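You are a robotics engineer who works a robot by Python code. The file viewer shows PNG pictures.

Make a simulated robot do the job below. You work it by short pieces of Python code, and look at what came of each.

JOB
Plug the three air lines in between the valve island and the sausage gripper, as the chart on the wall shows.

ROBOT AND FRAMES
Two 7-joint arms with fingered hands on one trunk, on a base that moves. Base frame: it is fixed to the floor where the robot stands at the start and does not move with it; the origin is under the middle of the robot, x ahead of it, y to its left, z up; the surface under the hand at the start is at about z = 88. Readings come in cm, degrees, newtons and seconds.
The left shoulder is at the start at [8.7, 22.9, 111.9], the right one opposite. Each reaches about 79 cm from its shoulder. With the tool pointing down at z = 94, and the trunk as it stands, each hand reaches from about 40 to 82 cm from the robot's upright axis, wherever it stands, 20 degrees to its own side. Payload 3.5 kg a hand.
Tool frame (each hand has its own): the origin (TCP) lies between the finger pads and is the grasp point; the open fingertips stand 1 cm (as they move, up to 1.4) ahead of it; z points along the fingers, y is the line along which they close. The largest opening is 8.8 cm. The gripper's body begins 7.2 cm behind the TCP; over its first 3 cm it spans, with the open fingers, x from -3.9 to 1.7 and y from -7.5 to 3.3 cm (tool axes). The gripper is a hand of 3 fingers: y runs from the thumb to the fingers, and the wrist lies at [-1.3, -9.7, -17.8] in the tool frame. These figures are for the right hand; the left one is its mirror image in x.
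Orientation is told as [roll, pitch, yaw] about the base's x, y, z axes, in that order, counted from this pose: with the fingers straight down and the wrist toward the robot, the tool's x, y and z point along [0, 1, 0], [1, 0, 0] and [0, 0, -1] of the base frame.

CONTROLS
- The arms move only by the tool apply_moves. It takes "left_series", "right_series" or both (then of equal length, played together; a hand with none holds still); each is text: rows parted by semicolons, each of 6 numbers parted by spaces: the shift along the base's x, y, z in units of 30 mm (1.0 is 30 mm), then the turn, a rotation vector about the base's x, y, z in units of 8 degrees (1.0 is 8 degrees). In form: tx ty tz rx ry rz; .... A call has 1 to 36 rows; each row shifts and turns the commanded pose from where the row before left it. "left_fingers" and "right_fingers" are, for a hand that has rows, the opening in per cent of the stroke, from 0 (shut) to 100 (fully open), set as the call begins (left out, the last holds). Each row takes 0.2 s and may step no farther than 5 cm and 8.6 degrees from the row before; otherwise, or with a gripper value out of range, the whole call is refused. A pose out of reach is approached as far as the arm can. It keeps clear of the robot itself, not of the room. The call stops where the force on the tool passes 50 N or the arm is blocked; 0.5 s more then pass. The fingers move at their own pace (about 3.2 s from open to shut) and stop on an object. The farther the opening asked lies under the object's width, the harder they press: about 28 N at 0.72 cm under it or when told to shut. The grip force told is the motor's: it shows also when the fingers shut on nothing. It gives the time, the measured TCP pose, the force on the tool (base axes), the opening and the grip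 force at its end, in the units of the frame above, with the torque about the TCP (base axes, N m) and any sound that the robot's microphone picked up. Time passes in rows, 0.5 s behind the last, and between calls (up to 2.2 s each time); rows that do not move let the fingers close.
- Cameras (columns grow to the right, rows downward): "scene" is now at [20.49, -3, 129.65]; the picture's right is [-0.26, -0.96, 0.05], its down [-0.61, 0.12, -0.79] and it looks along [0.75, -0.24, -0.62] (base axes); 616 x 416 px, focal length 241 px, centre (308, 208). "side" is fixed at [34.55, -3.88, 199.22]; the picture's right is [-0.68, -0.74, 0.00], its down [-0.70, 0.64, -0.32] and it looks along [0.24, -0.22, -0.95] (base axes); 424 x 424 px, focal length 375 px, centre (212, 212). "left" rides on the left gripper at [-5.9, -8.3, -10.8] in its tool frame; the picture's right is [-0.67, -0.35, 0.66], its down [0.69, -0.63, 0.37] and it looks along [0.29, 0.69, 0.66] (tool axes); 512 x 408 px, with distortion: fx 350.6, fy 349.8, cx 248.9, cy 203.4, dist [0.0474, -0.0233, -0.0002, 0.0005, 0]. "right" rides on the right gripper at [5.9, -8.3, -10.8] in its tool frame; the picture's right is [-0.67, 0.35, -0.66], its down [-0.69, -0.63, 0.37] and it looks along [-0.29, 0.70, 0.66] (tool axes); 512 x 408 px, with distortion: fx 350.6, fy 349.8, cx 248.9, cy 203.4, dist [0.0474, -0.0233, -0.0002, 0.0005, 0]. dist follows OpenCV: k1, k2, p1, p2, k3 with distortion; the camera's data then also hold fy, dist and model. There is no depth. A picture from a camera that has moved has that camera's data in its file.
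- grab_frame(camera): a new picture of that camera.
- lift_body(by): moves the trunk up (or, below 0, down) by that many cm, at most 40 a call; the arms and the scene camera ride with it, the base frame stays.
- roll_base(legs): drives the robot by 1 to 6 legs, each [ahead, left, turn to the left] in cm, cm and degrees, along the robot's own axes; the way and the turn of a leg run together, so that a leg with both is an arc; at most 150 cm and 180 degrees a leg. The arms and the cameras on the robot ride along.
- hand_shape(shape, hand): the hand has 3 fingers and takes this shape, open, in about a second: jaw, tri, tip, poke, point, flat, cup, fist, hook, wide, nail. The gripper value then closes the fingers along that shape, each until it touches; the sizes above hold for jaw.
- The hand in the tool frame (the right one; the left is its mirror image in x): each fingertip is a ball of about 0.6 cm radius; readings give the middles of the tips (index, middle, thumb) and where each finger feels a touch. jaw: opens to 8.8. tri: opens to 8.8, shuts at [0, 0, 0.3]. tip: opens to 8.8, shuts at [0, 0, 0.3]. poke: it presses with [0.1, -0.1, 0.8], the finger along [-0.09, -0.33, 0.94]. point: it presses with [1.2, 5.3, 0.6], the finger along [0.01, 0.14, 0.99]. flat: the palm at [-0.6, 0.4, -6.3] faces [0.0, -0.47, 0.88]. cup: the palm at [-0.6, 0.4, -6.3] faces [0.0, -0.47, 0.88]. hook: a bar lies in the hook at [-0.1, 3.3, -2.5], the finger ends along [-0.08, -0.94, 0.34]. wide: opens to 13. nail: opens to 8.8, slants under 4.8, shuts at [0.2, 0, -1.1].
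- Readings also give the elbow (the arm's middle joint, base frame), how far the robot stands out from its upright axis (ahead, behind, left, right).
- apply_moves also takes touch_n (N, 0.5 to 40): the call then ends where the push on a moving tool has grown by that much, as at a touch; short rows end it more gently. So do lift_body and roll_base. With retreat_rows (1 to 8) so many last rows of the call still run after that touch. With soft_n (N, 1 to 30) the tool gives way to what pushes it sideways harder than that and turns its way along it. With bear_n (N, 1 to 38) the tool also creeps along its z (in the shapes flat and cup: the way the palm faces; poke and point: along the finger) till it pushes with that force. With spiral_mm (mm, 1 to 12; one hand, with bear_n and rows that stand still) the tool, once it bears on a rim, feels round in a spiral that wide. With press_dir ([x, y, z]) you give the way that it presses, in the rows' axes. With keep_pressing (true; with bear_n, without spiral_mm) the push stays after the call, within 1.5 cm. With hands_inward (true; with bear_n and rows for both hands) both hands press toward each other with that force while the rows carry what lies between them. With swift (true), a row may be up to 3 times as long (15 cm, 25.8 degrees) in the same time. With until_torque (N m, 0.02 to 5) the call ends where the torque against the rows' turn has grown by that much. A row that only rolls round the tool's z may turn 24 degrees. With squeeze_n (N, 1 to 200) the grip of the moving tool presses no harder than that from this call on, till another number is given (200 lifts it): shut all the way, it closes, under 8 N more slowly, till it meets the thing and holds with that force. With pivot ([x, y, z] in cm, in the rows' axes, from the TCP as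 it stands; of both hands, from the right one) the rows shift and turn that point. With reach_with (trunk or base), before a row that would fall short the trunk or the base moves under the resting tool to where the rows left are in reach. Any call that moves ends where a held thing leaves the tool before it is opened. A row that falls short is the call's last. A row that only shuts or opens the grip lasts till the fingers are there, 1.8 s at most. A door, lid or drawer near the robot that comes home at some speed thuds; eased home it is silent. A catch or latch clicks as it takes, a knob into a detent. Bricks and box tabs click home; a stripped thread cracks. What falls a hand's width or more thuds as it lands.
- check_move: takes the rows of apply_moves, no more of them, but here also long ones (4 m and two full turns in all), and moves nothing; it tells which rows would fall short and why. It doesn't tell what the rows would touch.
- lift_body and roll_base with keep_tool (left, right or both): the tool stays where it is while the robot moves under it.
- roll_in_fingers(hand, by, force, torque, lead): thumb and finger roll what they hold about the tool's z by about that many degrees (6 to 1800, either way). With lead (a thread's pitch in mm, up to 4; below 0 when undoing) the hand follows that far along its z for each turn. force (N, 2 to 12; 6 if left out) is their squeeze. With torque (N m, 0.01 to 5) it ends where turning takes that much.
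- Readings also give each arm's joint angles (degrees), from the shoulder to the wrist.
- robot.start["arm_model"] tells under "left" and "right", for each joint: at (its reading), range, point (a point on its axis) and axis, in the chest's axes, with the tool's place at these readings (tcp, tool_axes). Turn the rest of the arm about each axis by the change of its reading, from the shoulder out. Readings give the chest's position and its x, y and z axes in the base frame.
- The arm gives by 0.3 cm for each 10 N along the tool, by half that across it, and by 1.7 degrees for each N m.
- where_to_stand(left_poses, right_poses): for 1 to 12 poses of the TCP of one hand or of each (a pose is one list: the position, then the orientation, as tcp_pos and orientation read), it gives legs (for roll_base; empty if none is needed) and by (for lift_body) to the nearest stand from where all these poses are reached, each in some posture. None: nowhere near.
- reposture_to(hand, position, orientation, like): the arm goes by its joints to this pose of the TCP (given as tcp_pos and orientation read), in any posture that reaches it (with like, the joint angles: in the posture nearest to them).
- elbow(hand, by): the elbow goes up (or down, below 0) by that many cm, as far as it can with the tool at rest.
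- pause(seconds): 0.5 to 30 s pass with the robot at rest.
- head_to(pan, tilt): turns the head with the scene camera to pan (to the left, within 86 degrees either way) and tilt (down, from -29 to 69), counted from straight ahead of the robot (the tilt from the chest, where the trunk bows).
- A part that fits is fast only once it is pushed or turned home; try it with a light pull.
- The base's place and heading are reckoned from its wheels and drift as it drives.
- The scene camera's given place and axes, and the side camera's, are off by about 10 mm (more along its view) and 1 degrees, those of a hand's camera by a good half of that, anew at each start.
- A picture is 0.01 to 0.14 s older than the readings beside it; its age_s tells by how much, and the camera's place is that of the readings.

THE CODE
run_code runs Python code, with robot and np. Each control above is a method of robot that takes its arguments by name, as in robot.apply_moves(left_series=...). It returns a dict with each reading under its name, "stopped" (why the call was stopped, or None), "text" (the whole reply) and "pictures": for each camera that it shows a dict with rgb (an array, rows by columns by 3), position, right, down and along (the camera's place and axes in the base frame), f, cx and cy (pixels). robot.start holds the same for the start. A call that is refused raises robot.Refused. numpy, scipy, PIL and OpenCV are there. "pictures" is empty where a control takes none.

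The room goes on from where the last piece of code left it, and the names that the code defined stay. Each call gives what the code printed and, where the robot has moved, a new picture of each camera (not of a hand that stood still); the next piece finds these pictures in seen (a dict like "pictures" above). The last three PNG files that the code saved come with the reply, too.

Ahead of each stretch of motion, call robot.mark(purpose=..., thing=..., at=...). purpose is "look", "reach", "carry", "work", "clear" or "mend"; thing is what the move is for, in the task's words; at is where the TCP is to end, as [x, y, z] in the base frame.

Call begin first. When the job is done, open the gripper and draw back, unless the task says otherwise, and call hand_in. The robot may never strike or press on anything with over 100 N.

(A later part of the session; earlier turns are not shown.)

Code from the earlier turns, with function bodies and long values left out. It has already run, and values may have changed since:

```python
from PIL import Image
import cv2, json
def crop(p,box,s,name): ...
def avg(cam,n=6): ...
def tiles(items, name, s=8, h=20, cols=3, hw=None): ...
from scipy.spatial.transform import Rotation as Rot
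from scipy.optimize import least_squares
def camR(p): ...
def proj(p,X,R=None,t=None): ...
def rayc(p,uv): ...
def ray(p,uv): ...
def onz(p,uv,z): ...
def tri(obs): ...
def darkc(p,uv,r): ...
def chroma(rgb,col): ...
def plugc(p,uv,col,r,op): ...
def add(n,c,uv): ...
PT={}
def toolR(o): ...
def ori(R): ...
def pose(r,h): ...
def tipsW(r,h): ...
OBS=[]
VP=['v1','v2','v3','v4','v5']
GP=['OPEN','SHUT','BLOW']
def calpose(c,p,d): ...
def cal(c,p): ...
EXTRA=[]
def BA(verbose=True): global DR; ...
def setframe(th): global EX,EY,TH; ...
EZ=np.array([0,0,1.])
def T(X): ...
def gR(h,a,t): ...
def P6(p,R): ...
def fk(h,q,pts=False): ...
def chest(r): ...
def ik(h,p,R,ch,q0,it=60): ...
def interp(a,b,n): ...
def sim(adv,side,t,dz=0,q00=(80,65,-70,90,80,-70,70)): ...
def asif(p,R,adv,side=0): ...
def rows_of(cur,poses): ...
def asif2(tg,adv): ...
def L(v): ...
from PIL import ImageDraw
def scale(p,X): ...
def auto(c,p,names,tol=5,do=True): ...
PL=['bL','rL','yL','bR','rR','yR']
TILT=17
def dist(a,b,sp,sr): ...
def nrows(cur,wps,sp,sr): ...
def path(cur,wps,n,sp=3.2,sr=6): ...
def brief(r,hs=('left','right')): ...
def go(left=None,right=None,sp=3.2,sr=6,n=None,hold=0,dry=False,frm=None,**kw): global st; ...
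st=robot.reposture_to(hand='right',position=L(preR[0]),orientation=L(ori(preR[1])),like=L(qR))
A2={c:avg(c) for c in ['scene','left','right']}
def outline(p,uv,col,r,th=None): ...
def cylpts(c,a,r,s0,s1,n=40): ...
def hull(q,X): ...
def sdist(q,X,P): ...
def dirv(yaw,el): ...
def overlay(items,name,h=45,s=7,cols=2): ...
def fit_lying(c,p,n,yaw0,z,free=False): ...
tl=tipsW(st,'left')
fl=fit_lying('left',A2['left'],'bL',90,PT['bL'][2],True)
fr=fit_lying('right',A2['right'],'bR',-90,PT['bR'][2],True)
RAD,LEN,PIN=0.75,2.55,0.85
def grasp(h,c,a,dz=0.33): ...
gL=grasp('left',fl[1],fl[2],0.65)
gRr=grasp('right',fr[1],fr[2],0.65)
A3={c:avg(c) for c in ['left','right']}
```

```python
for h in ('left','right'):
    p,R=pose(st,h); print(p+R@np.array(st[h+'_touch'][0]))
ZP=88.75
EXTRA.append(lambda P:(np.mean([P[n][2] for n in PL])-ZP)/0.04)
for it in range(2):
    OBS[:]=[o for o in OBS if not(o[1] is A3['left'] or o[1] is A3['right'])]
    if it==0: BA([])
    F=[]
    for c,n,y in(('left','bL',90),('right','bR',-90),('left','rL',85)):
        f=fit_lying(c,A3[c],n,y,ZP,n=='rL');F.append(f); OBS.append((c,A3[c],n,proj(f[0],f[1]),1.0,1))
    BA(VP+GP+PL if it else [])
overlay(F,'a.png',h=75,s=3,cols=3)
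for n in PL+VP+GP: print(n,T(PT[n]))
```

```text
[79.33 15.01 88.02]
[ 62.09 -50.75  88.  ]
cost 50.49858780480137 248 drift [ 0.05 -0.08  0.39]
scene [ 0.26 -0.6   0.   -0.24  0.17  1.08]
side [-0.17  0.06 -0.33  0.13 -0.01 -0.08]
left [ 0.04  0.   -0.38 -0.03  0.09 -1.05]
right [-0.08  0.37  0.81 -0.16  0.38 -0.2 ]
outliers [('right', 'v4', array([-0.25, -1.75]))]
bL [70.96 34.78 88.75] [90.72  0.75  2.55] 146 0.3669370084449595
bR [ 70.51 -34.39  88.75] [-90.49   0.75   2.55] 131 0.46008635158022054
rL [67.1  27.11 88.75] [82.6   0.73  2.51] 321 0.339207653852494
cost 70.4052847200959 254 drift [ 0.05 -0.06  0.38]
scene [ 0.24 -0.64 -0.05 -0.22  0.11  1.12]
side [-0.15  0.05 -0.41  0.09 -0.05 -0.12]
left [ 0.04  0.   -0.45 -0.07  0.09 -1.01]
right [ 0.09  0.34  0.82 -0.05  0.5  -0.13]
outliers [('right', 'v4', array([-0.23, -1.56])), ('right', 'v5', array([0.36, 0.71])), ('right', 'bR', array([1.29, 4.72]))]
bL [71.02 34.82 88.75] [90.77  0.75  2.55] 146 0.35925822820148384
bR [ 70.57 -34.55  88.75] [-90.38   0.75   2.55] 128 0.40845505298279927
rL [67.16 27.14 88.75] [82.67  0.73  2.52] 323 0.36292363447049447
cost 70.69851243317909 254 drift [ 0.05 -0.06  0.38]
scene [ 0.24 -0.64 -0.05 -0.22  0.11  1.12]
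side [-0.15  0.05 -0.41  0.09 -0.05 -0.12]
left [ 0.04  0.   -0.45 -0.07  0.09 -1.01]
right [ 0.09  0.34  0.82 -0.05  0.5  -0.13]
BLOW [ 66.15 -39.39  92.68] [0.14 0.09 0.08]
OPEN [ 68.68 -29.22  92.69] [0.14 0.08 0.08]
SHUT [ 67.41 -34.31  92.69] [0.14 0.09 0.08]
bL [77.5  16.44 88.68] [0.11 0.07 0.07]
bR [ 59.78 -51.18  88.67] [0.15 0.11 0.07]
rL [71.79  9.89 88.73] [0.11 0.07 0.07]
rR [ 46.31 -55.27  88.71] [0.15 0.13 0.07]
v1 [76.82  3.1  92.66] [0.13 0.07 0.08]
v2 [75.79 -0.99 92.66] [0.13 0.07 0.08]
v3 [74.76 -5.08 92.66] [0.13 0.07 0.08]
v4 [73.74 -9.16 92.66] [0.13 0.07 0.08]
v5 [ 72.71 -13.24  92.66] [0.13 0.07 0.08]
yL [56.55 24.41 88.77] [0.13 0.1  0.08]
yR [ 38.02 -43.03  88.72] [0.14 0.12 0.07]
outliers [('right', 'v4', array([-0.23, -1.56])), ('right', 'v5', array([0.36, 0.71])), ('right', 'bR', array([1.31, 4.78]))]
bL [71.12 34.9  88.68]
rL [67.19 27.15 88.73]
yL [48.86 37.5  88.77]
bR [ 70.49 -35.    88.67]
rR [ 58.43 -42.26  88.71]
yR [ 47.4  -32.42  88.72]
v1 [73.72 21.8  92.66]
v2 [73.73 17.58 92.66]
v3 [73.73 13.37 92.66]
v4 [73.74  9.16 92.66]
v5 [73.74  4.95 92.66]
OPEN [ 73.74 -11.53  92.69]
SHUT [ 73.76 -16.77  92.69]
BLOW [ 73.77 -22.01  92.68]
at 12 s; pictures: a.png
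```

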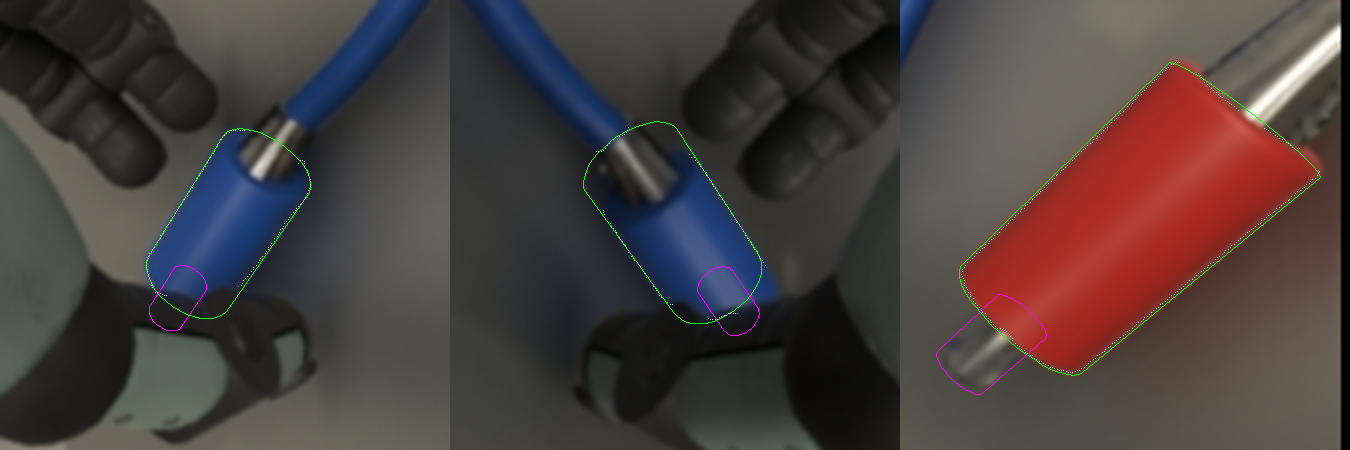

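```python
OBS[:]=[o for o in OBS if not(o[1] is A3['right'])]
RAD,LEN,PIN=0.74,2.52,0.88
TILT=13
def grasp(h,c,a,z=89.2): 
    p=c-0.5*a; p[2]=z; return (p,gR(h,a,TILT))
gL=grasp('left',PT['bL'],dirv(90,0),89.22); gRr=grasp('right',PT['bR']-0.05*EY,dirv(-90.3,0),89.2)
robot.mark(purpose='reach',thing='blue air line, both plugs',at=L(gL[0]))
go(left=[gL],right=[gRr],n=2,hold=4,left_fingers=0,right_fingers=0)
print(T(gL[0]),T(gRr[0]))
A4={c:avg(c) for c in ['left','right']}; st4=st
overlay([(cal('left',A4['left']),PT['bL'],dirv(90,0),None),(cal('right',A4['right']),PT['bR'],dirv(-90,0),None)],'a.png',h=60,s=5)
```

```text
t 14.1 stopped None
left T [71.21 34.32 89.12] [13.4, 0.0, -14.2] F [ 0.39 -0.31  2.3 ] w 0.91 g 27.8 [[-0.42, 0.87, 0.26], [1.05, 0.97, 0.28], [-0.02, -1.28, 0.17]] q [90.8, 70.1, -83.2, 85.7, 79.5, -66.6, 62.5]
right T [ 70.77 -34.6   89.25] [-13.0, -0.2, -14.3] F [ 0.1  -0.39  5.  ] w 0.67 g 27.8 [[0.59, 0.79, 0.32], [-0.78, 0.77, 0.28], [0.05, -1.35, 0.18]] q [78.2, 69.8, -64.4, 86.8, 77.3, -74.6, 60.0]
   left_mean force : [1.23, -0.34, 4.12]
   left_touch : [[-0.32, 0.63, 0.27], [0.98, 0.6, 0.43], [0.01, -0.86, 0.33]]
   right_mean force : [1.31, -0.45, 4.76]
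   right_touch : [[0.59, 0.45, 0.38], [-0.81, 0.43, 0.41], [0.07, -0.88, 0.35]]
   left joints allow a turn about the tool's z of : [80.0, -110.0]
   right joints allow a turn about the tool's z of : [90.0, -80.0]
[71.12 34.4  89.22] [ 70.49 -34.55  89.2 ]
at 14 s; pictures: scene, right, left, side, a.png
```

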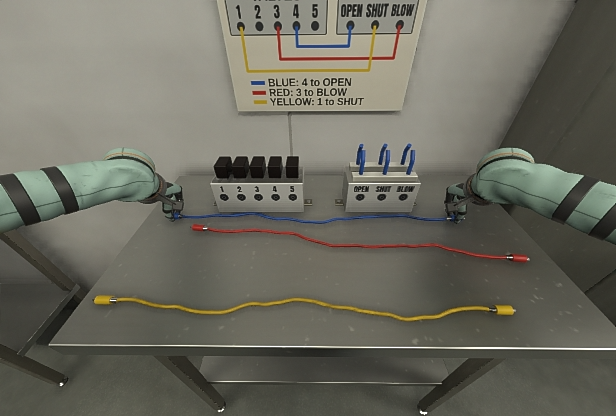

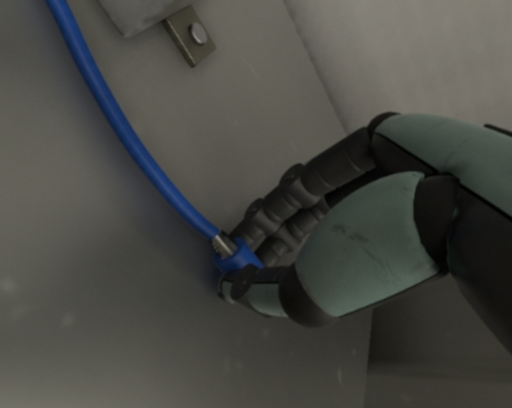

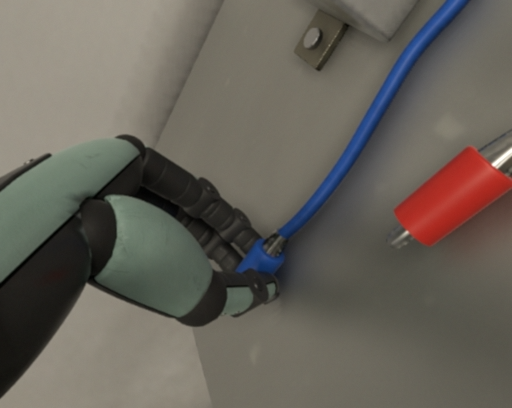

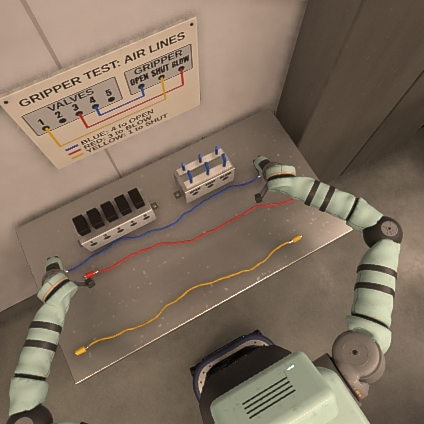

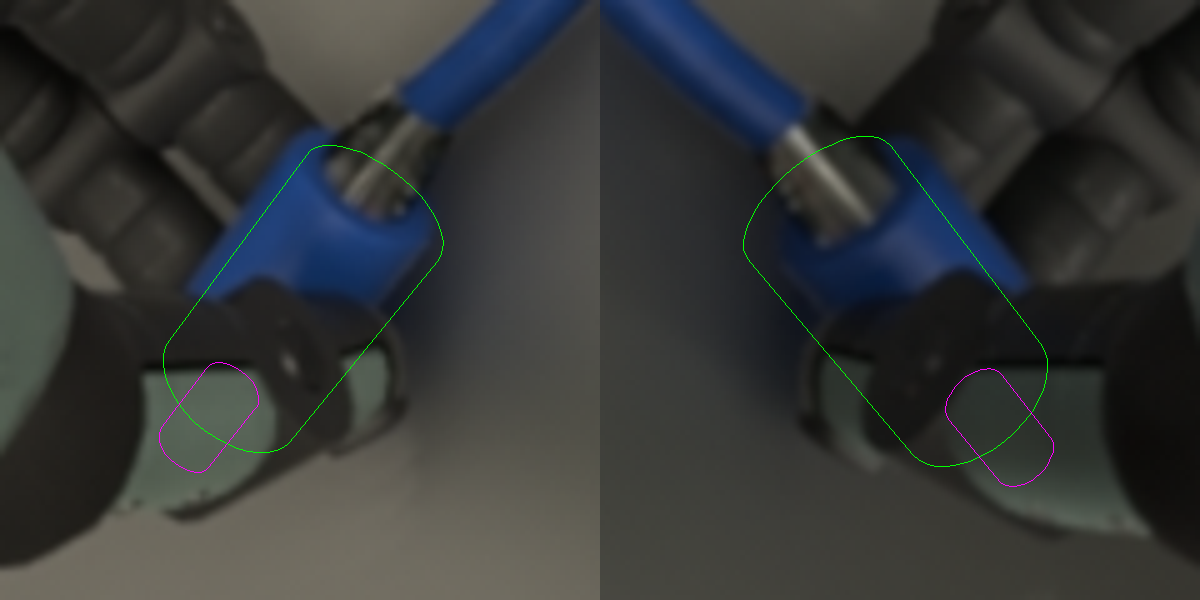

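```python
INH={}
def inhand0(h,c,a):
    p,R=pose(st,h); ct=R.T@(np.r_[c[:2],ZP]-p); tc=np.array(st[h+'_touch'],float); ct[1]=(tc[2,1]+tc[:2,1].mean())/2
    INH[h]=(ct,R.T@a); print(h,INH[h])
inhand0('left',PT['bL'],dirv(90,0));inhand0('right',PT['bR']-0.05*EY,dirv(-90,0))
def tip(h,r=None):
    p,R=pose(r or st,h); c,a=INH[h]; return p+R@(c+a*(LEN/2+PIN)),R@a
def portpose(h,n,gap,roll=0):
    c,a=INH[h]; R=Rot.from_rotvec(EX*np.radians(roll)).as_matrix()@gR(h,EX,TILT); v=np.cross(R@a,EX); R=Rot.from_rotvec(v/max(np.linalg.norm(v),1e-9)*np.arcsin(np.linalg.norm(v))).as_matrix()@R
    return (PT[n]-gap*EX-R@(c+a*(LEN/2+PIN)),R)
def W(x,y,z): return x*EX+y*EY+z*EZ
pl=portpose('left','v4',2.5);pr=portpose('right','OPEN',2.5)
wl=[(W(71,33.8,91.5),gR('left',dirv(88,0),TILT)),(W(69,30.5,96.5),gR('left',dirv(72,0),TILT)),(W(66.8,19,98),gR('left',dirv(35,0),TILT)),pl]
wr=[(W(70.5,-34.1,91.5),gR('right',dirv(-88,0),TILT)),(W(68.7,-31,96.5),gR('right',dirv(-72,0),TILT)),(W(66.8,-20.5,98),gR('right',dirv(-35,0),TILT)),pr]
robot.mark(purpose='carry',thing='blue air line to valve port 4 and OPEN',at=L(pl[0]))
go(left=wl,right=wr,sp=2.5,sr=6)
print(T(pl[0]),T(pr[0]))
```

```text
left (array([ 0.49, -0.12,  0.5 ]), array([ 0.97, -0.  ,  0.23]))
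right (array([-0.33, -0.22,  0.59]), array([-0.97,  0.  ,  0.22]))
t 18.9 stopped stopped in row 17 (right hand): the held thing left the tool; the commanded pose is now the measured one
left T [68.57  9.22 93.2 ] [13.0, 0.0, -103.9] F [ 0.36  1.02 -0.5 ] w 0.58 g 28.0 [[-0.38, 0.15, 0.14], [0.72, 0.29, 0.07], [0.02, -0.16, -0.07]] q [89.9, 48.5, -64.3, 73.5, 127.4, -71.3, -35.9]
right T [ 68.52 -11.18  92.79] [-13.2, -0.2, 76.0] F [ 0.03 -0.92  0.3 ] w 0.0 g 5.9 [[0.49, 0.32, 0.3], [-0.75, 0.46, 0.32], [-0.2, -0.27, 0.12]] q [82.3, 48.4, -51.7, 73.9, 123.5, -80.3, -34.3]
   left joints allow a turn about the tool's z of : [50.0, -150.0]
   right joints allow a turn about the tool's z of : [140.0, -60.0]
   heard : thud
   stopped in row 17 (right hand) : the held thing left the tool; the commanded pose is now the measured one
[68.51  9.04 93.03] [ 68.65 -11.31  93.18]
at 19 s; pictures: scene, right, left, side
```

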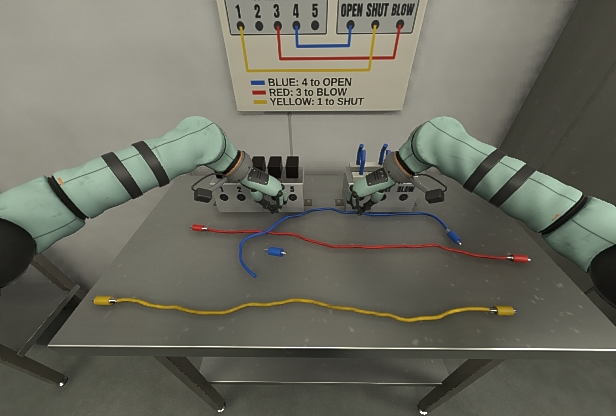

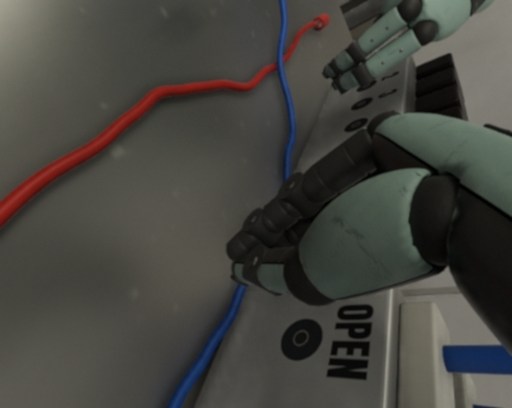

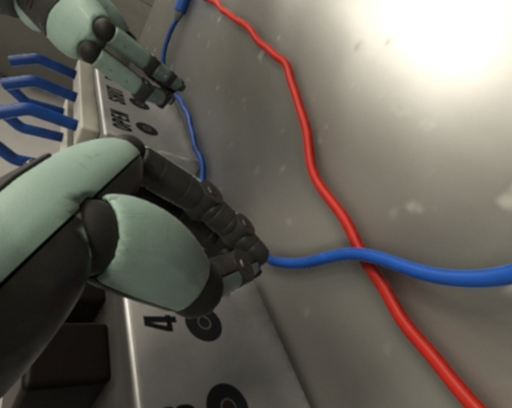

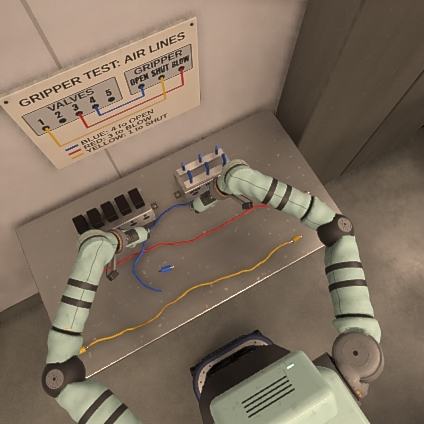

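```python
print(st['text'])
A5={c:avg(c) for c in ['scene','left','right','side']}; st5=st
crop(A5['scene'],(180,170,480,300),4,'a.png')
crop(A5['side'],(80,170,280,320),5,'b.png')
crop(st['pictures']['scene'],(180,170,480,300),4,'c.png')
```

```text
time_s: 18.9
left_tcp_pos: [68.74, -7.84, 93.2]
left_orientation: [13.0, 0.0, -103.9]
left_wrist_force: [0.6, 0.9, -0.5]
left_ft_torque: [-0.03, 0.01, 0.01]
left_width: 0.58
left_gripper_force: 28.0
left_shape: jaw
left_fingertips: [[-0.38, 0.15, 0.14], [0.72, 0.29, 0.07], [0.02, -0.16, -0.07]]
left_joint angles: [89.9, 48.5, -64.3, 73.5, 127.4, -71.3, -35.9]
left_elbow: [50.0, 25.02, 109.3]
right_tcp_pos: [63.7, -27.6, 92.79]
right_orientation: [-13.2, -0.2, 76.0]
right_wrist_force: [-0.2, -0.9, 0.3]
right_ft_torque: [0.0, -0.03, -0.01]
right_width: 0.0
right_gripper_force: 5.9
right_shape: jaw
right_fingertips: [[0.49, 0.32, 0.3], [-0.75, 0.46, 0.32], [-0.2, -0.27, 0.12]]
right_joint angles: [82.3, 48.4, -51.7, 73.9, 123.5, -80.3, -34.3]
right_elbow: [31.61, -45.86, 106.46]
left joints allow a turn about the tool's z of: [50.0, -150.0]
right joints allow a turn about the tool's z of: [140.0, -60.0]
trunk travel left (down, up): [-17.2, 28.2]
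robot x, y, heading: [5.32, -1.21, -14.1]
stands out: [65.7, 24.8, 42.8, 44.6]
chest position: [8.88, -1.82, 109.22]
chest axes: [[0.9475, -0.2379, -0.2138], [0.2435, 0.9699, 0.0001], [0.2074, -0.0521, 0.9769]]
head pan, tilt: [-0.1, 27.9]
heard: thud
stopped in row 17 (right hand): the held thing left the tool; the commanded pose is now the measured one
Traceback (most recent call last):
  File "code21", line 6, in <module>
    crop(st['pictures']['scene'],(180,170,480,300),4,'c.png')
         ~~~~~~~~~~~~~~^^^^^^^^^
KeyError: 'scene'
at 20 s; pictures: a.png, b.png
```

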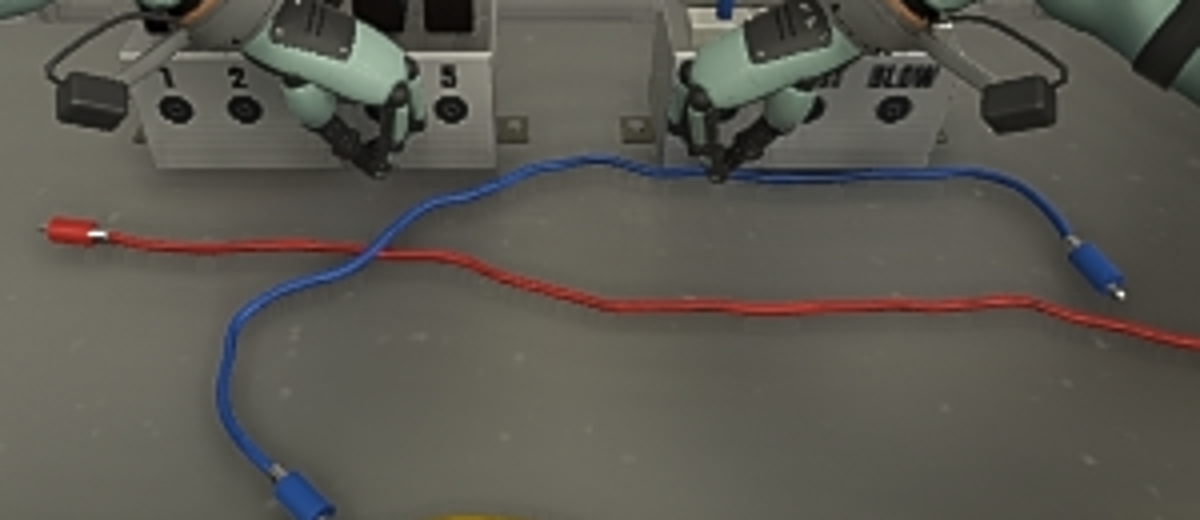

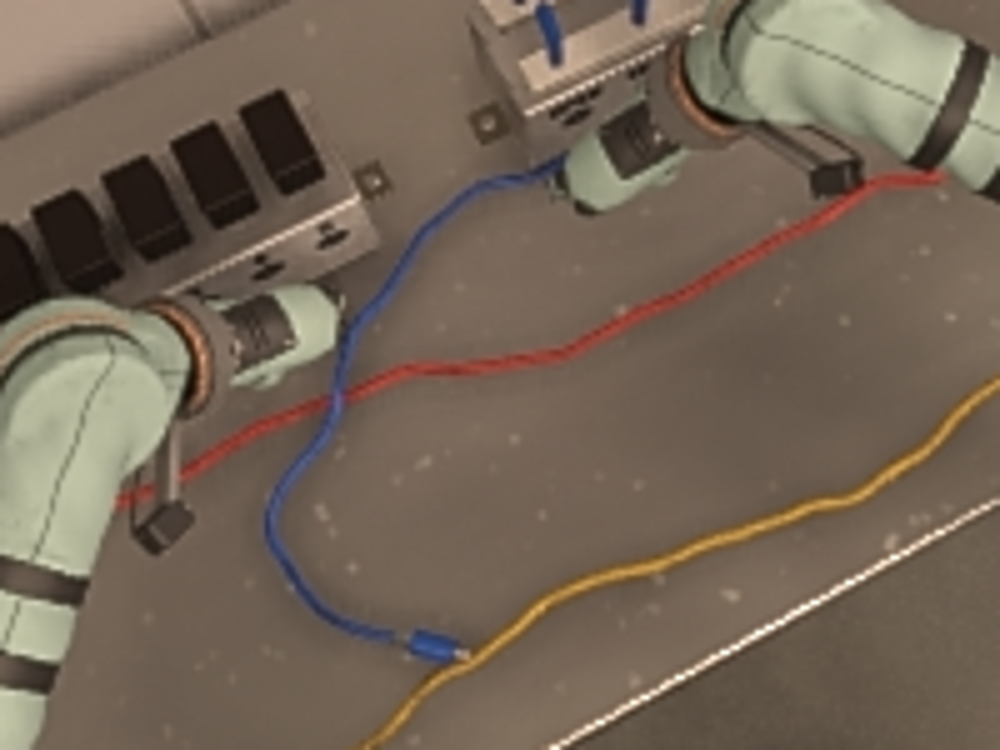

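```python
qs=cal('scene',A5['scene']);qd=cal('side',A5['side'])
def fit_multi(views,col,c0,yaw0,z=ZP):
    V=[]
    for q in views:
        s=scale(q,c0);V.append((q,outline(q,proj(q,c0),col,int(2.8*s),0.55),s))
    x=np.r_[c0[:2],yaw0]
    def f1(x,q,P): return sdist(q,cylpts(np.r_[x[:2],z],dirv(x[2],0),RAD,-LEN/2,LEN/2),P)
    for thr in(.6,.3,.18):
        Q=[P[np.abs(f1(x,q,P))<thr*s] for q,P,s in V]
        x=least_squares(lambda x:np.concatenate([f1(x,v[0],P) for v,P in zip(V,Q)]),x,loss='cauchy',f_scale=.5,x_scale=[1,1,20]).x
    C=np.r_[x[:2],z];print(col,T(C),x[2]); return C,x[2],[(v[0],C,dirv(x[2],0),P,int(4*v[2])) for v,P in zip(V,Q)]
c1,y1,o1=fit_multi([qs,qd],'b',onz(qs,(255.5,294.5),ZP),-140)
c2,y2,o2=fit_multi([qs],'b',onz(qs,(454,237),ZP),-160)
overlay(o1+o2,'a.png',s=5,cols=3)
auto('left',A5['left'],['v4','OPEN'],tol=15,do=False);auto('right',A5['right'],['OPEN','v5','v4'],tol=15,do=False)
crop(A5['left'],(0,0,300,408),2.5,'b.png');crop(A5['right'],(212,0,512,408),2.5,'c.png')
```

```text
b [50.11 10.57 88.75] -131.1780214521352
b [ 64.22 -31.42  88.75] -167.56943942773077
left v4 [202.56 322.01] [ -7.78 -14.25] False
left OPEN [146.84 128.88] [-3.35 -6.36] True
right OPEN [301.74 339.59] [ 8.27 -1.25] True
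right v5 [354.66 166.36] [10.92 11.41] False
right v4 [356.28 124.88] [ 5.44 -4.53] True
at 20 s; pictures: a.png, b.png, c.png
```

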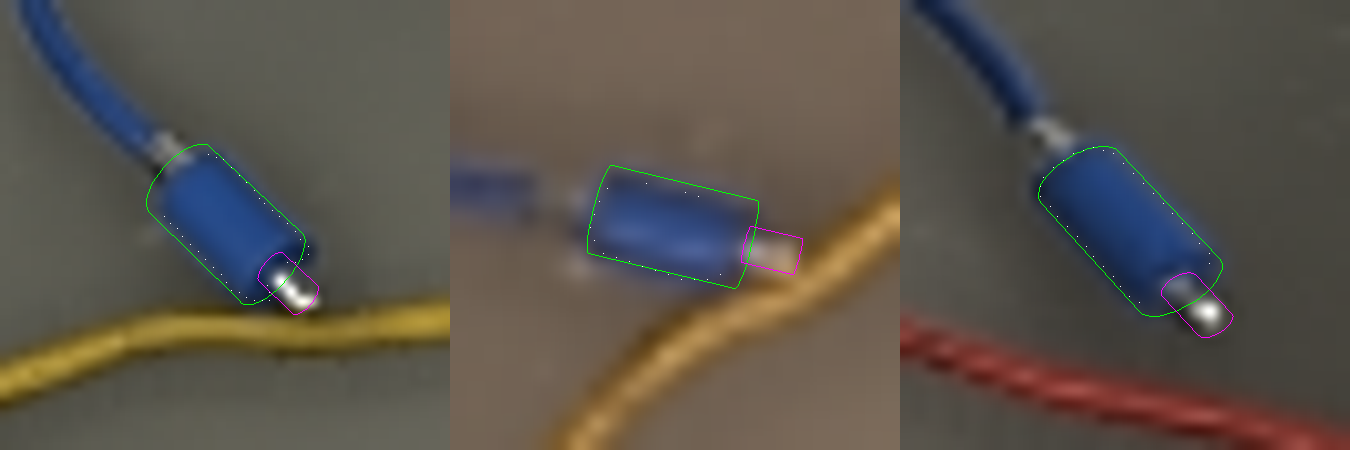

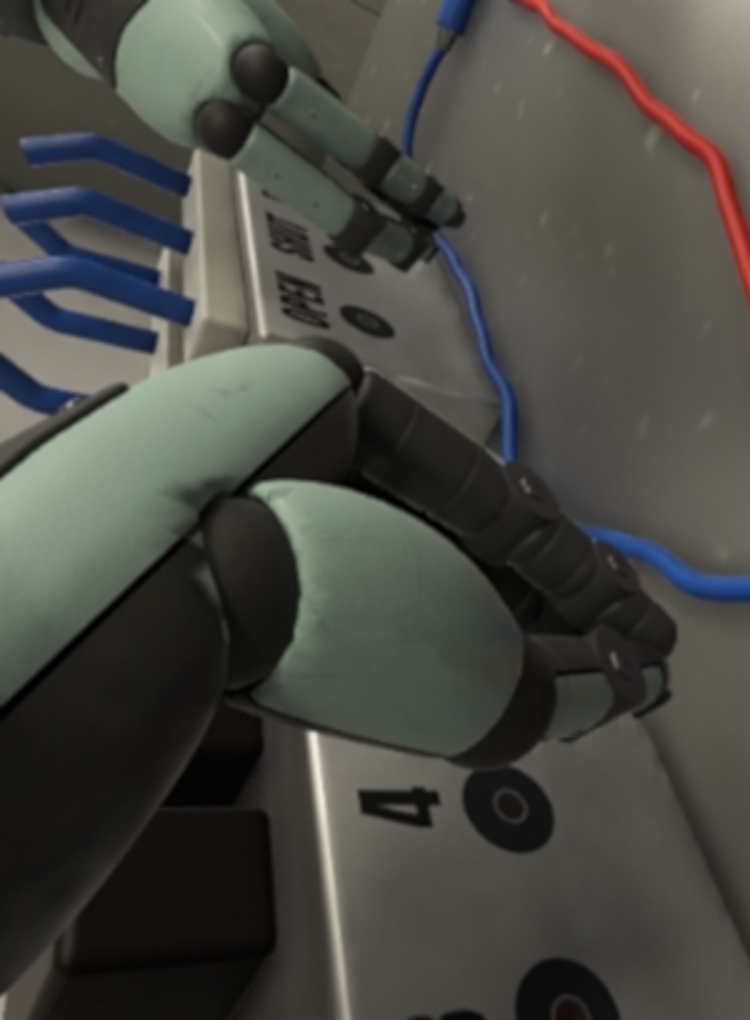

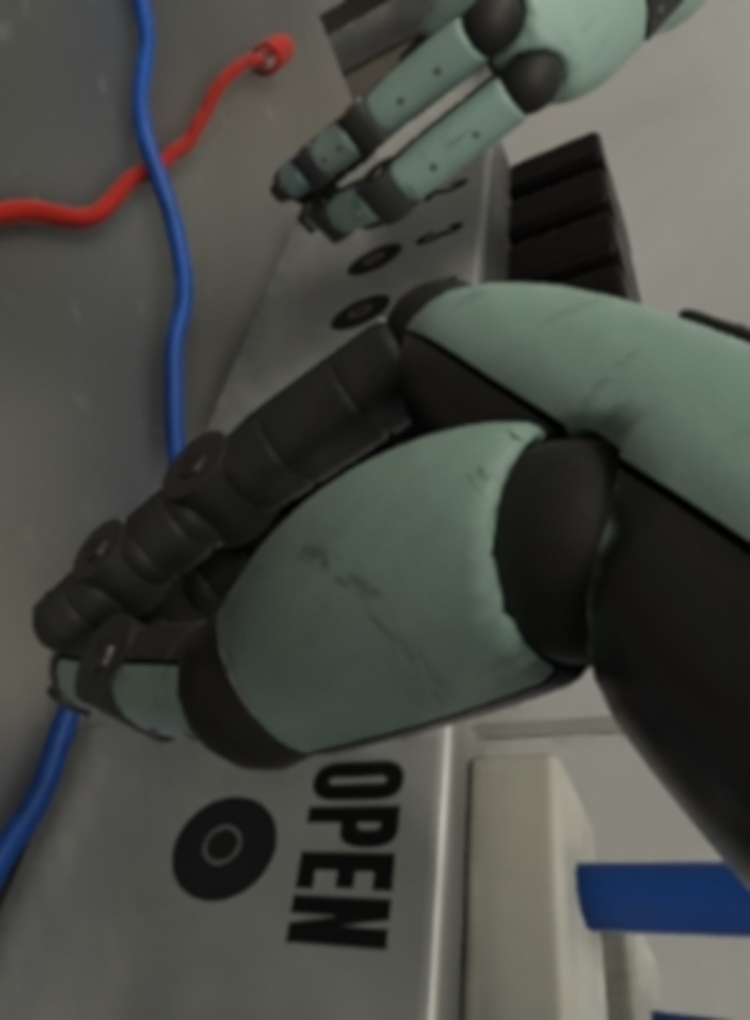

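```python
for c,n,uv,s in(('left','v4',(203.8,322.0),1),('left','OPEN',(146.84,128.88),.6),('right','OPEN',(301.0,338.3),1),('right','v4',(356.28,124.88),.6),('right','v3',darkc(A5['right'],(361.6,103.6),13),.6)):
    OBS.append((c,A5[c],n,np.array(uv),s,1))
auto('scene',A5['scene'],['v1','v2','v5','BLOW','rL','yL','rR','yR'])
BA([])
for n in PL+VP+GP: print(n,T(PT[n]))
ch=chest(st);TILT=7
def trace(h,wps,q=None,cur=None):
    q=np.array(st[h+'_joint angles']) if q is None else q;cur=cur or pose(st,h)
    for tg in wps:
        me=0
        for p,R in interp(cur,tg,10): q,e,el=ik(h,p,R,ch,q,25);me=max(me,e)
        print(' ',h,T(tg[0]),q.round(),round(e,1),round(me,1),T(el).round());cur=tg
    print(robot.check_move(**{h+'_series':rows_of(pose(st,h),wps)})['text'])
for h in('left','right'):
    trace(h,[(c1+6*EZ,gR(h,dirv(y1,0),TILT)),(c1,gR(h,dirv(y1,0),TILT)),(W(60,8,97),gR(h,dirv(y1/2,0),TILT)),(PT['v4']-1.8*EX,gR(h,EX,TILT))])
h='right';trace(h,[(W(64,-22,98),gR(h,dirv(y2/2,0),TILT)),(c2,gR(h,dirv(y2,0),TILT)),(W(64,-22,98),gR(h,dirv(y2/2,0),TILT)),(PT['OPEN']-1.8*EX,gR(h,EX,TILT))])
```

```text
scene v1 [224.04 197.4 ] [ 0.04 -0.04] True
scene v2 [241.29 197.35] [ 0.13 -0.09] True
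scene v5 [292.74 197.4 ] [-0. -0.] True
scene BLOW [403.43 197.29] [-0.16  0.03] True
scene rL [197.12 227.65] [-0.35 -0.04] True
scene yL [101.54 300.53] [-0.29 -0.07] True
scene rR [520.79 258.52] [ 0.12 -0.05] True
scene yR [505.45 310.71] [-0.11 -0.06] True
cost 71.2274550502961 278 drift [ 0.05 -0.04  0.4 ]
scene [ 0.59 -0.9  -0.02  0.19  0.56  1.06]
side [-0.19 -0.2  -0.41  0.75  0.1   0.38]
left [-0.06 -0.02 -0.41  0.1   0.1  -1.19]
right [ 0.04  0.27  0.76 -0.28  0.45 -0.1 ]
outliers [('right', 'v4', array([-0.36, -2.04]))]
bL [70.86 34.71 88.77]
rL [66.95 26.98 88.8 ]
yL [48.62 37.22 88.81]
bR [ 70.16 -34.86  88.81]
rR [ 58.21 -42.11  88.79]
yR [ 47.22 -32.34  88.8 ]
v1 [73.25 21.51 92.95]
v2 [73.26 17.32 92.95]
v3 [73.26 13.13 92.95]
v4 [73.26  8.94 92.95]
v5 [73.26  4.76 92.95]
OPEN [ 73.3  -11.59  92.93]
SHUT [ 73.31 -16.78  92.93]
BLOW [ 73.31 -21.98  92.93]
  left [50.11 10.57 94.75] [ 123.   38. -106.   84.  164. -129. -117.] 9.2 10.4 [ 43.  27. 122.]
  left [50.11 10.57 88.75] [ 110.   37.  -99.   85.  164. -127. -115.] 3.1 8.6 [ 44.  28. 116.]
  left [60.  8. 97.] [  94.   32.  -52.   55.  164. -145.  -49.] 3.6 9.2 [ 45.  28. 109.]
  left [71.46  8.94 92.95] [ 86.  30. -37.  49. 118. -98. -34.] 0.0 0.6 [ 44.  29. 105.]
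left hand would fall short: row 1, 2, 3 (row 1: joint 5 at its end (1 is at the shoulder); short by 8.9 cm and 63.0 degrees; another posture of the arm reaches the last pose; with reach_with the robot looks for a place from which the rows are in reach)
left fingertips at the last pose, as now bent (base frame): [[70.8, -9.0, 92.6], [72.3, -9.3, 92.8], [71.5, -8.7, 92.8]]
  right [50.11 10.57 94.75] [ 133.    7. -100.   78.  139. -116.  168.] 0.0 0.0 [ 39.  -9. 123.]
  right [50.11 10.57 88.75] [ 135.    1. -112.   77.  136. -100.  162.] 0.0 0.0 [ 38.  -6. 122.]
  right [60.  8. 97.] [116.  31. -86.  91.  92. -81.  89.] 0.0 0.0 [ 44. -23. 119.]
  right [71.46  8.94 92.95] [107.   2. -49.   5. 123. -84. -49.] 0.6 0.6 [ 44. -13. 110.]
right hand would fall short: row 1, 2, 4 (row 1: the arm would meet the robot's body; short by 0.4 cm and 2.0 degrees; the last pose is in reach with the trunk moved by -5.0 cm; with reach_with the robot looks for a place from which the rows are in reach)
right fingertips at the last pose, as now bent (base frame): [[71.0, -8.3, 92.7], [72.4, -8.7, 92.8], [71.5, -9.1, 92.9]]
  right [ 64. -22.  98.] [ 91.  71. -65. 107.  91. -89.  77.] 0.0 0.0 [ 36. -44. 114.]
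  right [ 64.22 -31.42  88.75] [ 102.   58.  -97.   82.  116. -119.  161.] 0.0 0.0 [ 41. -38. 115.]
  right [ 64. -22.  98.] [ 98.  73. -75. 107.  91. -83.  77.] 0.0 0.0 [ 36. -44. 116.]
  right [ 71.5  -11.59  92.93] [ 88.  39. -52.  50. 132. -91. -40.] 0.0 0.0 [ 44. -31. 107.]
every row is in reach
right fingertips at the last pose, as now bent (base frame): [[66.0, -28.2, 92.6], [67.5, -28.6, 92.8], [66.5, -29.0, 92.9]]
at 20 s; pictures: scene, left, side
```

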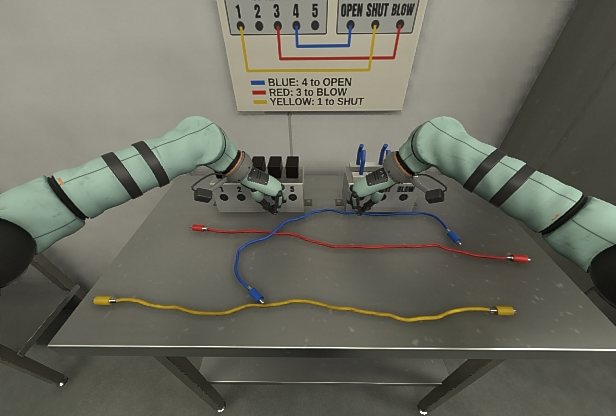

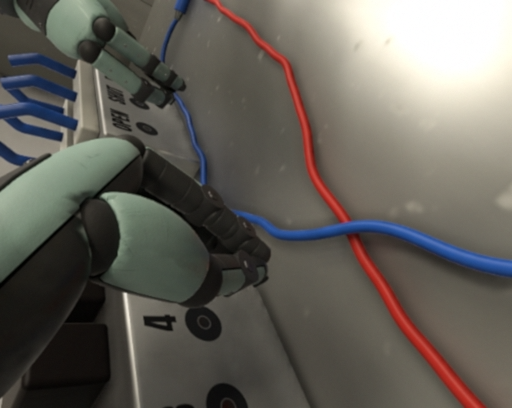

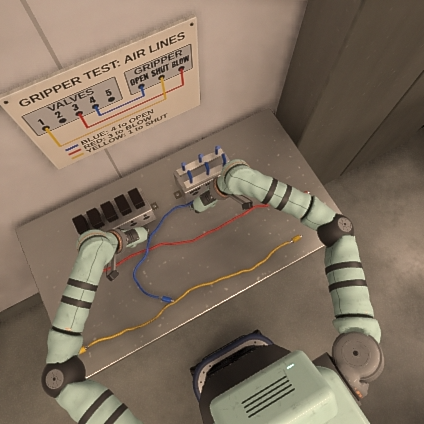

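```python
qs=cal('scene',A5['scene']);qd=cal('side',A5['side'])
c1,y1,o1=fit_multi([qs],'b',onz(qs,(255.5,294.5),ZP),-135)
c2,y2,o2=fit_multi([qs],'b',onz(qs,(454,237),ZP),-165)
TILT=7;ROLL=2
def gR2(h,a,t=None,roll=None):
    R=gR(h,a,TILT if t is None else t); roll=ROLL if roll is None else roll
    # thumb (-y) lower
    Q=Rot.from_rotvec(np.array(a)*np.radians(roll)*(-1 if h=='left' else 1)).as_matrix()@R
    return Q
print(gR2('left',EX)[:,1],gR2('right',EX)[:,1])
a2=dirv(y2,0)
pre=(c2-0.5*a2+3.5*EZ,gR2('right',a2))
robot.mark(purpose='mend',thing='blue air line, gripper end',at=L(pre[0]))
go(right=[(W(65,-20,96),gR2('right',dirv(y2*0.45,0))),pre],sr=7,right_fingers=36)
A6=avg('right');PT['bR2']=c2
f=fit_lying('right',A6,'bR2',y2,ZP);overlay([f],'a.png',h=60,s=5,cols=1)
```

```text
b [49.96 10.27 88.75] -134.8624637240975
b [ 64.05 -31.44  88.75] -167.8192432134606
[-0.24 -0.97  0.03] [0.24 0.97 0.03]
t 20.3 stopped stopped in row 1 (left hand): the held thing left the tool; the commanded pose is now the measured one
right T [ 68.25 -11.55  93.08] [-12.6, -0.4, 72.8] F [ 0.34  0.7  -0.5 ] w 1.9 g 0.0 [[0.6, 1.58, 0.4], [-0.96, 1.62, 0.25], [0.05, -1.86, 0.19]] q [81.9, 49.9, -51.9, 76.2, 121.9, -78.4, -30.7]
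   right joints allow a turn about the tool's z of : [140.0, -60.0]
   stopped in row 1 (left hand) : the held thing left the tool; the commanded pose is now the measured one
Traceback (most recent call last):
  File "code24", line 17, in <module>
    f=fit_lying('right',A6,'bR2',y2,ZP);overlay([f],'a.png',h=60,s=5,cols=1)
  File "code16", line 36, in fit_lying
    q=cal(c,p);uv=proj(q,PT[n]);s=scale(q,PT[n]);P=outline(p,uv,n[0],int(2.8*s))
                                                   ~~~~~~~^^^^^^^^^^^^^^^^^^^^^^
  File "code16", line 5, in outline
    a=cv2.resize(p['rgb'][v0:v+r+1,u0:u+r+1].astype(np.float32),None,fx=k,fy=k,interpolation=cv2.INTER_CUBIC)
cv2.error: OpenCV(4.12.0) /io/opencv/modules/imgproc/src/resize.cpp:4208: error: (-215:Assertion failed) !ssize.empty() in function 'resize'
at 20 s; pictures: scene, right, side
```

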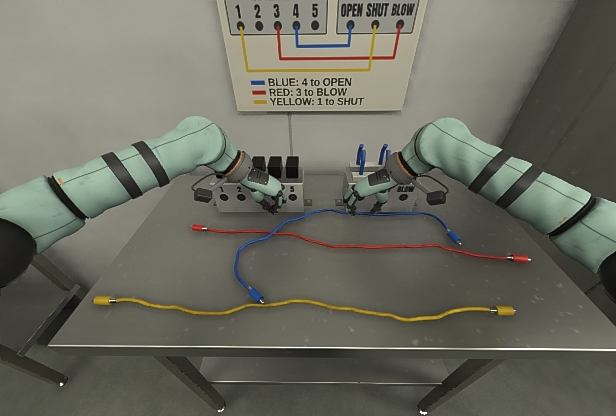

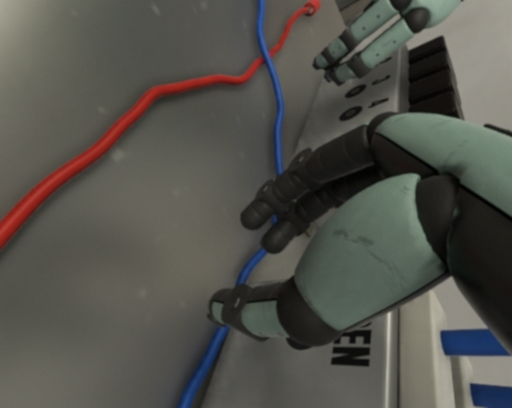

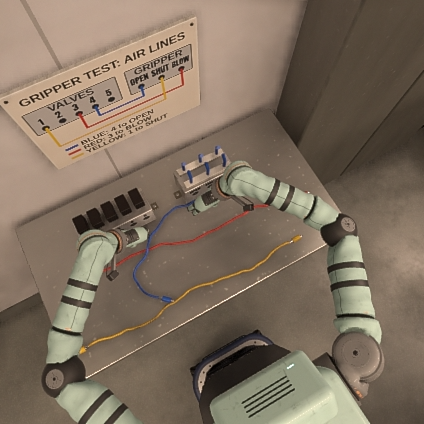

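```python
go(right=[(W(65,-20,96),gR2('right',dirv(y2*0.45,0))),pre],sr=7,right_fingers=36)
if st['stopped'] is None:
    A6=avg('right');PT['bR2']=c2
    f=fit_lying('right',A6,'bR2',y2,ZP);overlay([f],'a.png',h=60,s=5,cols=1)
print(T(pre[0]),ori(pre[1]))
```

```text
t 26.0 stopped None
right T [ 64.57 -31.29  92.18] [-7.3, -1.9, -92.2] F [-0.05  0.19 -0.3 ] w 3.14 g 0.0 [[0.5, 2.21, 0.39], [-0.85, 2.17, 0.25], [0.01, -2.28, 0.22]] q [103.6, 58.6, -92.9, 82.7, 120.5, -129.2, 165.6]
   right joints allow a turn about the tool's z of : [30.0, -190.0]
bR2 [ 64.07 -31.34  88.75] [-166.42    0.74    2.52] 112 0.4899115811044484
[ 64.54 -31.33  92.25] [ -7.    -2.   -91.98]
at 26 s; pictures: scene, right, side, a.png
```

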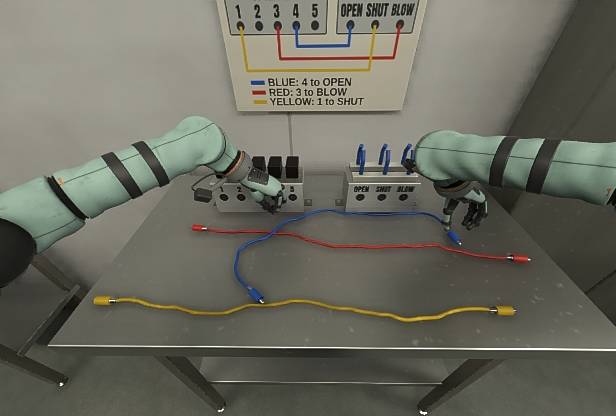

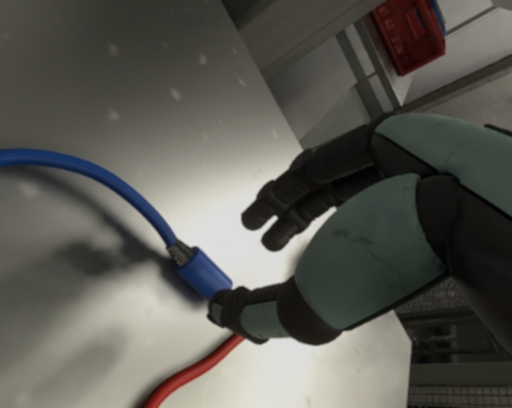

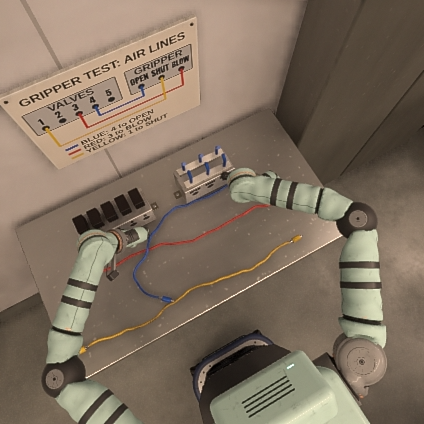

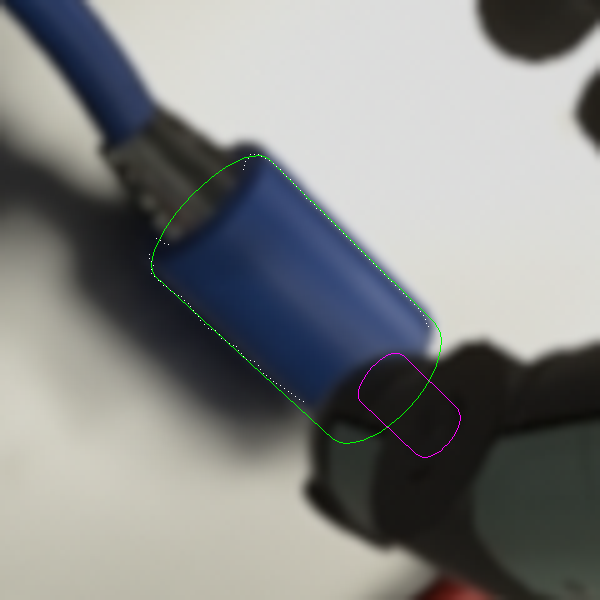

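```python
def grasp(h,c,a,z=88.95,off=0.47):
    R=gR2(h,a); p=c-off*a+0.1*R[:,1]; p[2]=z; return (p,R)
a2=dirv(-166.5,0);c2=W(64.15,-31.36,ZP);g=grasp('right',c2,a2)
robot.mark(purpose='mend',thing='blue air line, gripper end',at=L(g[0]))
go(right=[g],n=5);print(T(g[0]))
def tipsT(h):
    p,R=pose(st,h);print('tips',T(tipsW(st,h)).round(2).tolist())
    print('touch',[None if x is None else T(p+R@np.array(x)).round(2).tolist() for x in st.get(h+'_touch',[])])
tipsT('right')
```

```text
t 27.2 stopped None
right T [ 64.71 -31.27  89.  ] [-6.9, -2.1, -90.8] F [-0.02  0.1   2.4 ] w 3.14 g 0.0 [[0.5, 2.21, 0.39], [-0.85, 2.17, 0.25], [0.01, -2.28, 0.22]] q [99.8, 57.9, -92.2, 83.2, 114.9, -125.2, 163.9]
   right_touch : [None, None, [0.32, -2.55, 0.98]]
   right joints allow a turn about the tool's z of : [40.0, -190.0]
[ 64.63 -31.35  88.95]
tips [[65.66, -33.33, 88.63], [64.36, -33.59, 88.93], [64.17, -29.06, 88.7]]
touch [None, None, [64.32, -28.78, 87.9]]
at 27 s; pictures: scene, right, side
```

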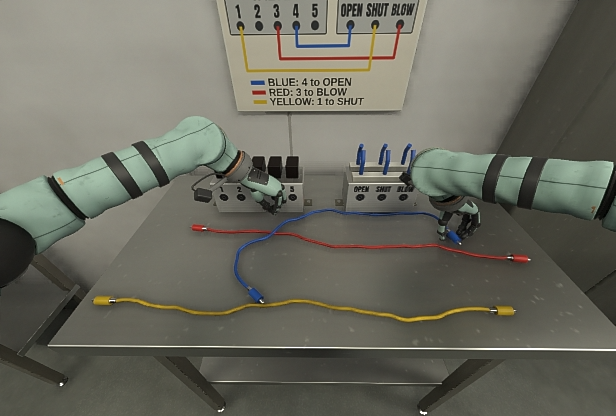

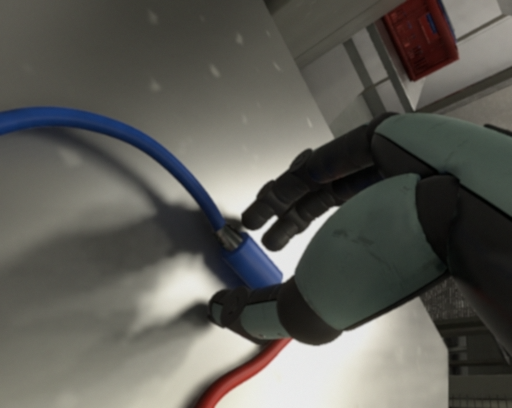

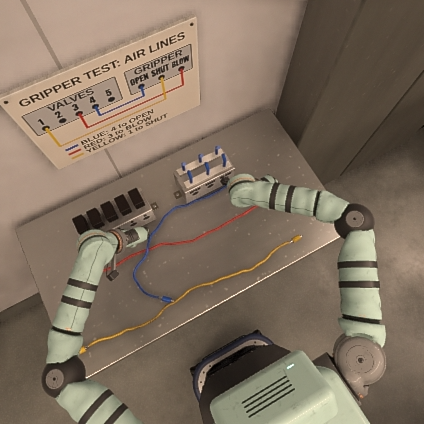

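```python
p,R=pose(st,'right')
go(right=[(p+0.06*a2-0.03*EZ,R)],n=1,hold=4,right_fingers=0,squeeze_n=12);tipsT('right')
A7=avg('right');st7=st
overlay([(cal('right',A7),W(64.15,-31.36,88.65),a2,None)],'a.png',h=60,s=6,cols=1)
```

```text
t 29.6 stopped None
right T [ 64.5  -31.31  89.16] [-6.9, -2.1, -90.8] F [-0.07 -0.95  2.7 ] w 0.67 g 11.9 [[0.56, 0.81, 0.38], [-0.97, 0.84, 0.29], [0.0, -1.37, 0.27]] q [99.8, 57.9, -92.2, 83.3, 115.0, -125.2, 164.0]
   left_mean force : [-0.22, 0.19, 0.08]
   right_mean force : [-0.41, -0.07, 2.39]
   right_touch : [[0.7, 0.55, 0.45], [-0.97, 0.46, 0.43], [0.0, -1.09, 0.34]]
   right joints allow a turn about the tool's z of : [40.0, -190.0]
tips [[65.19, -32.0, 88.75], [63.73, -32.36, 89.02], [64.16, -30.0, 88.84]]
touch [[65.26, -31.72, 88.65], [63.62, -32.0, 88.87], [64.21, -30.27, 88.78]]
at 30 s; pictures: scene, right, side, a.png
```

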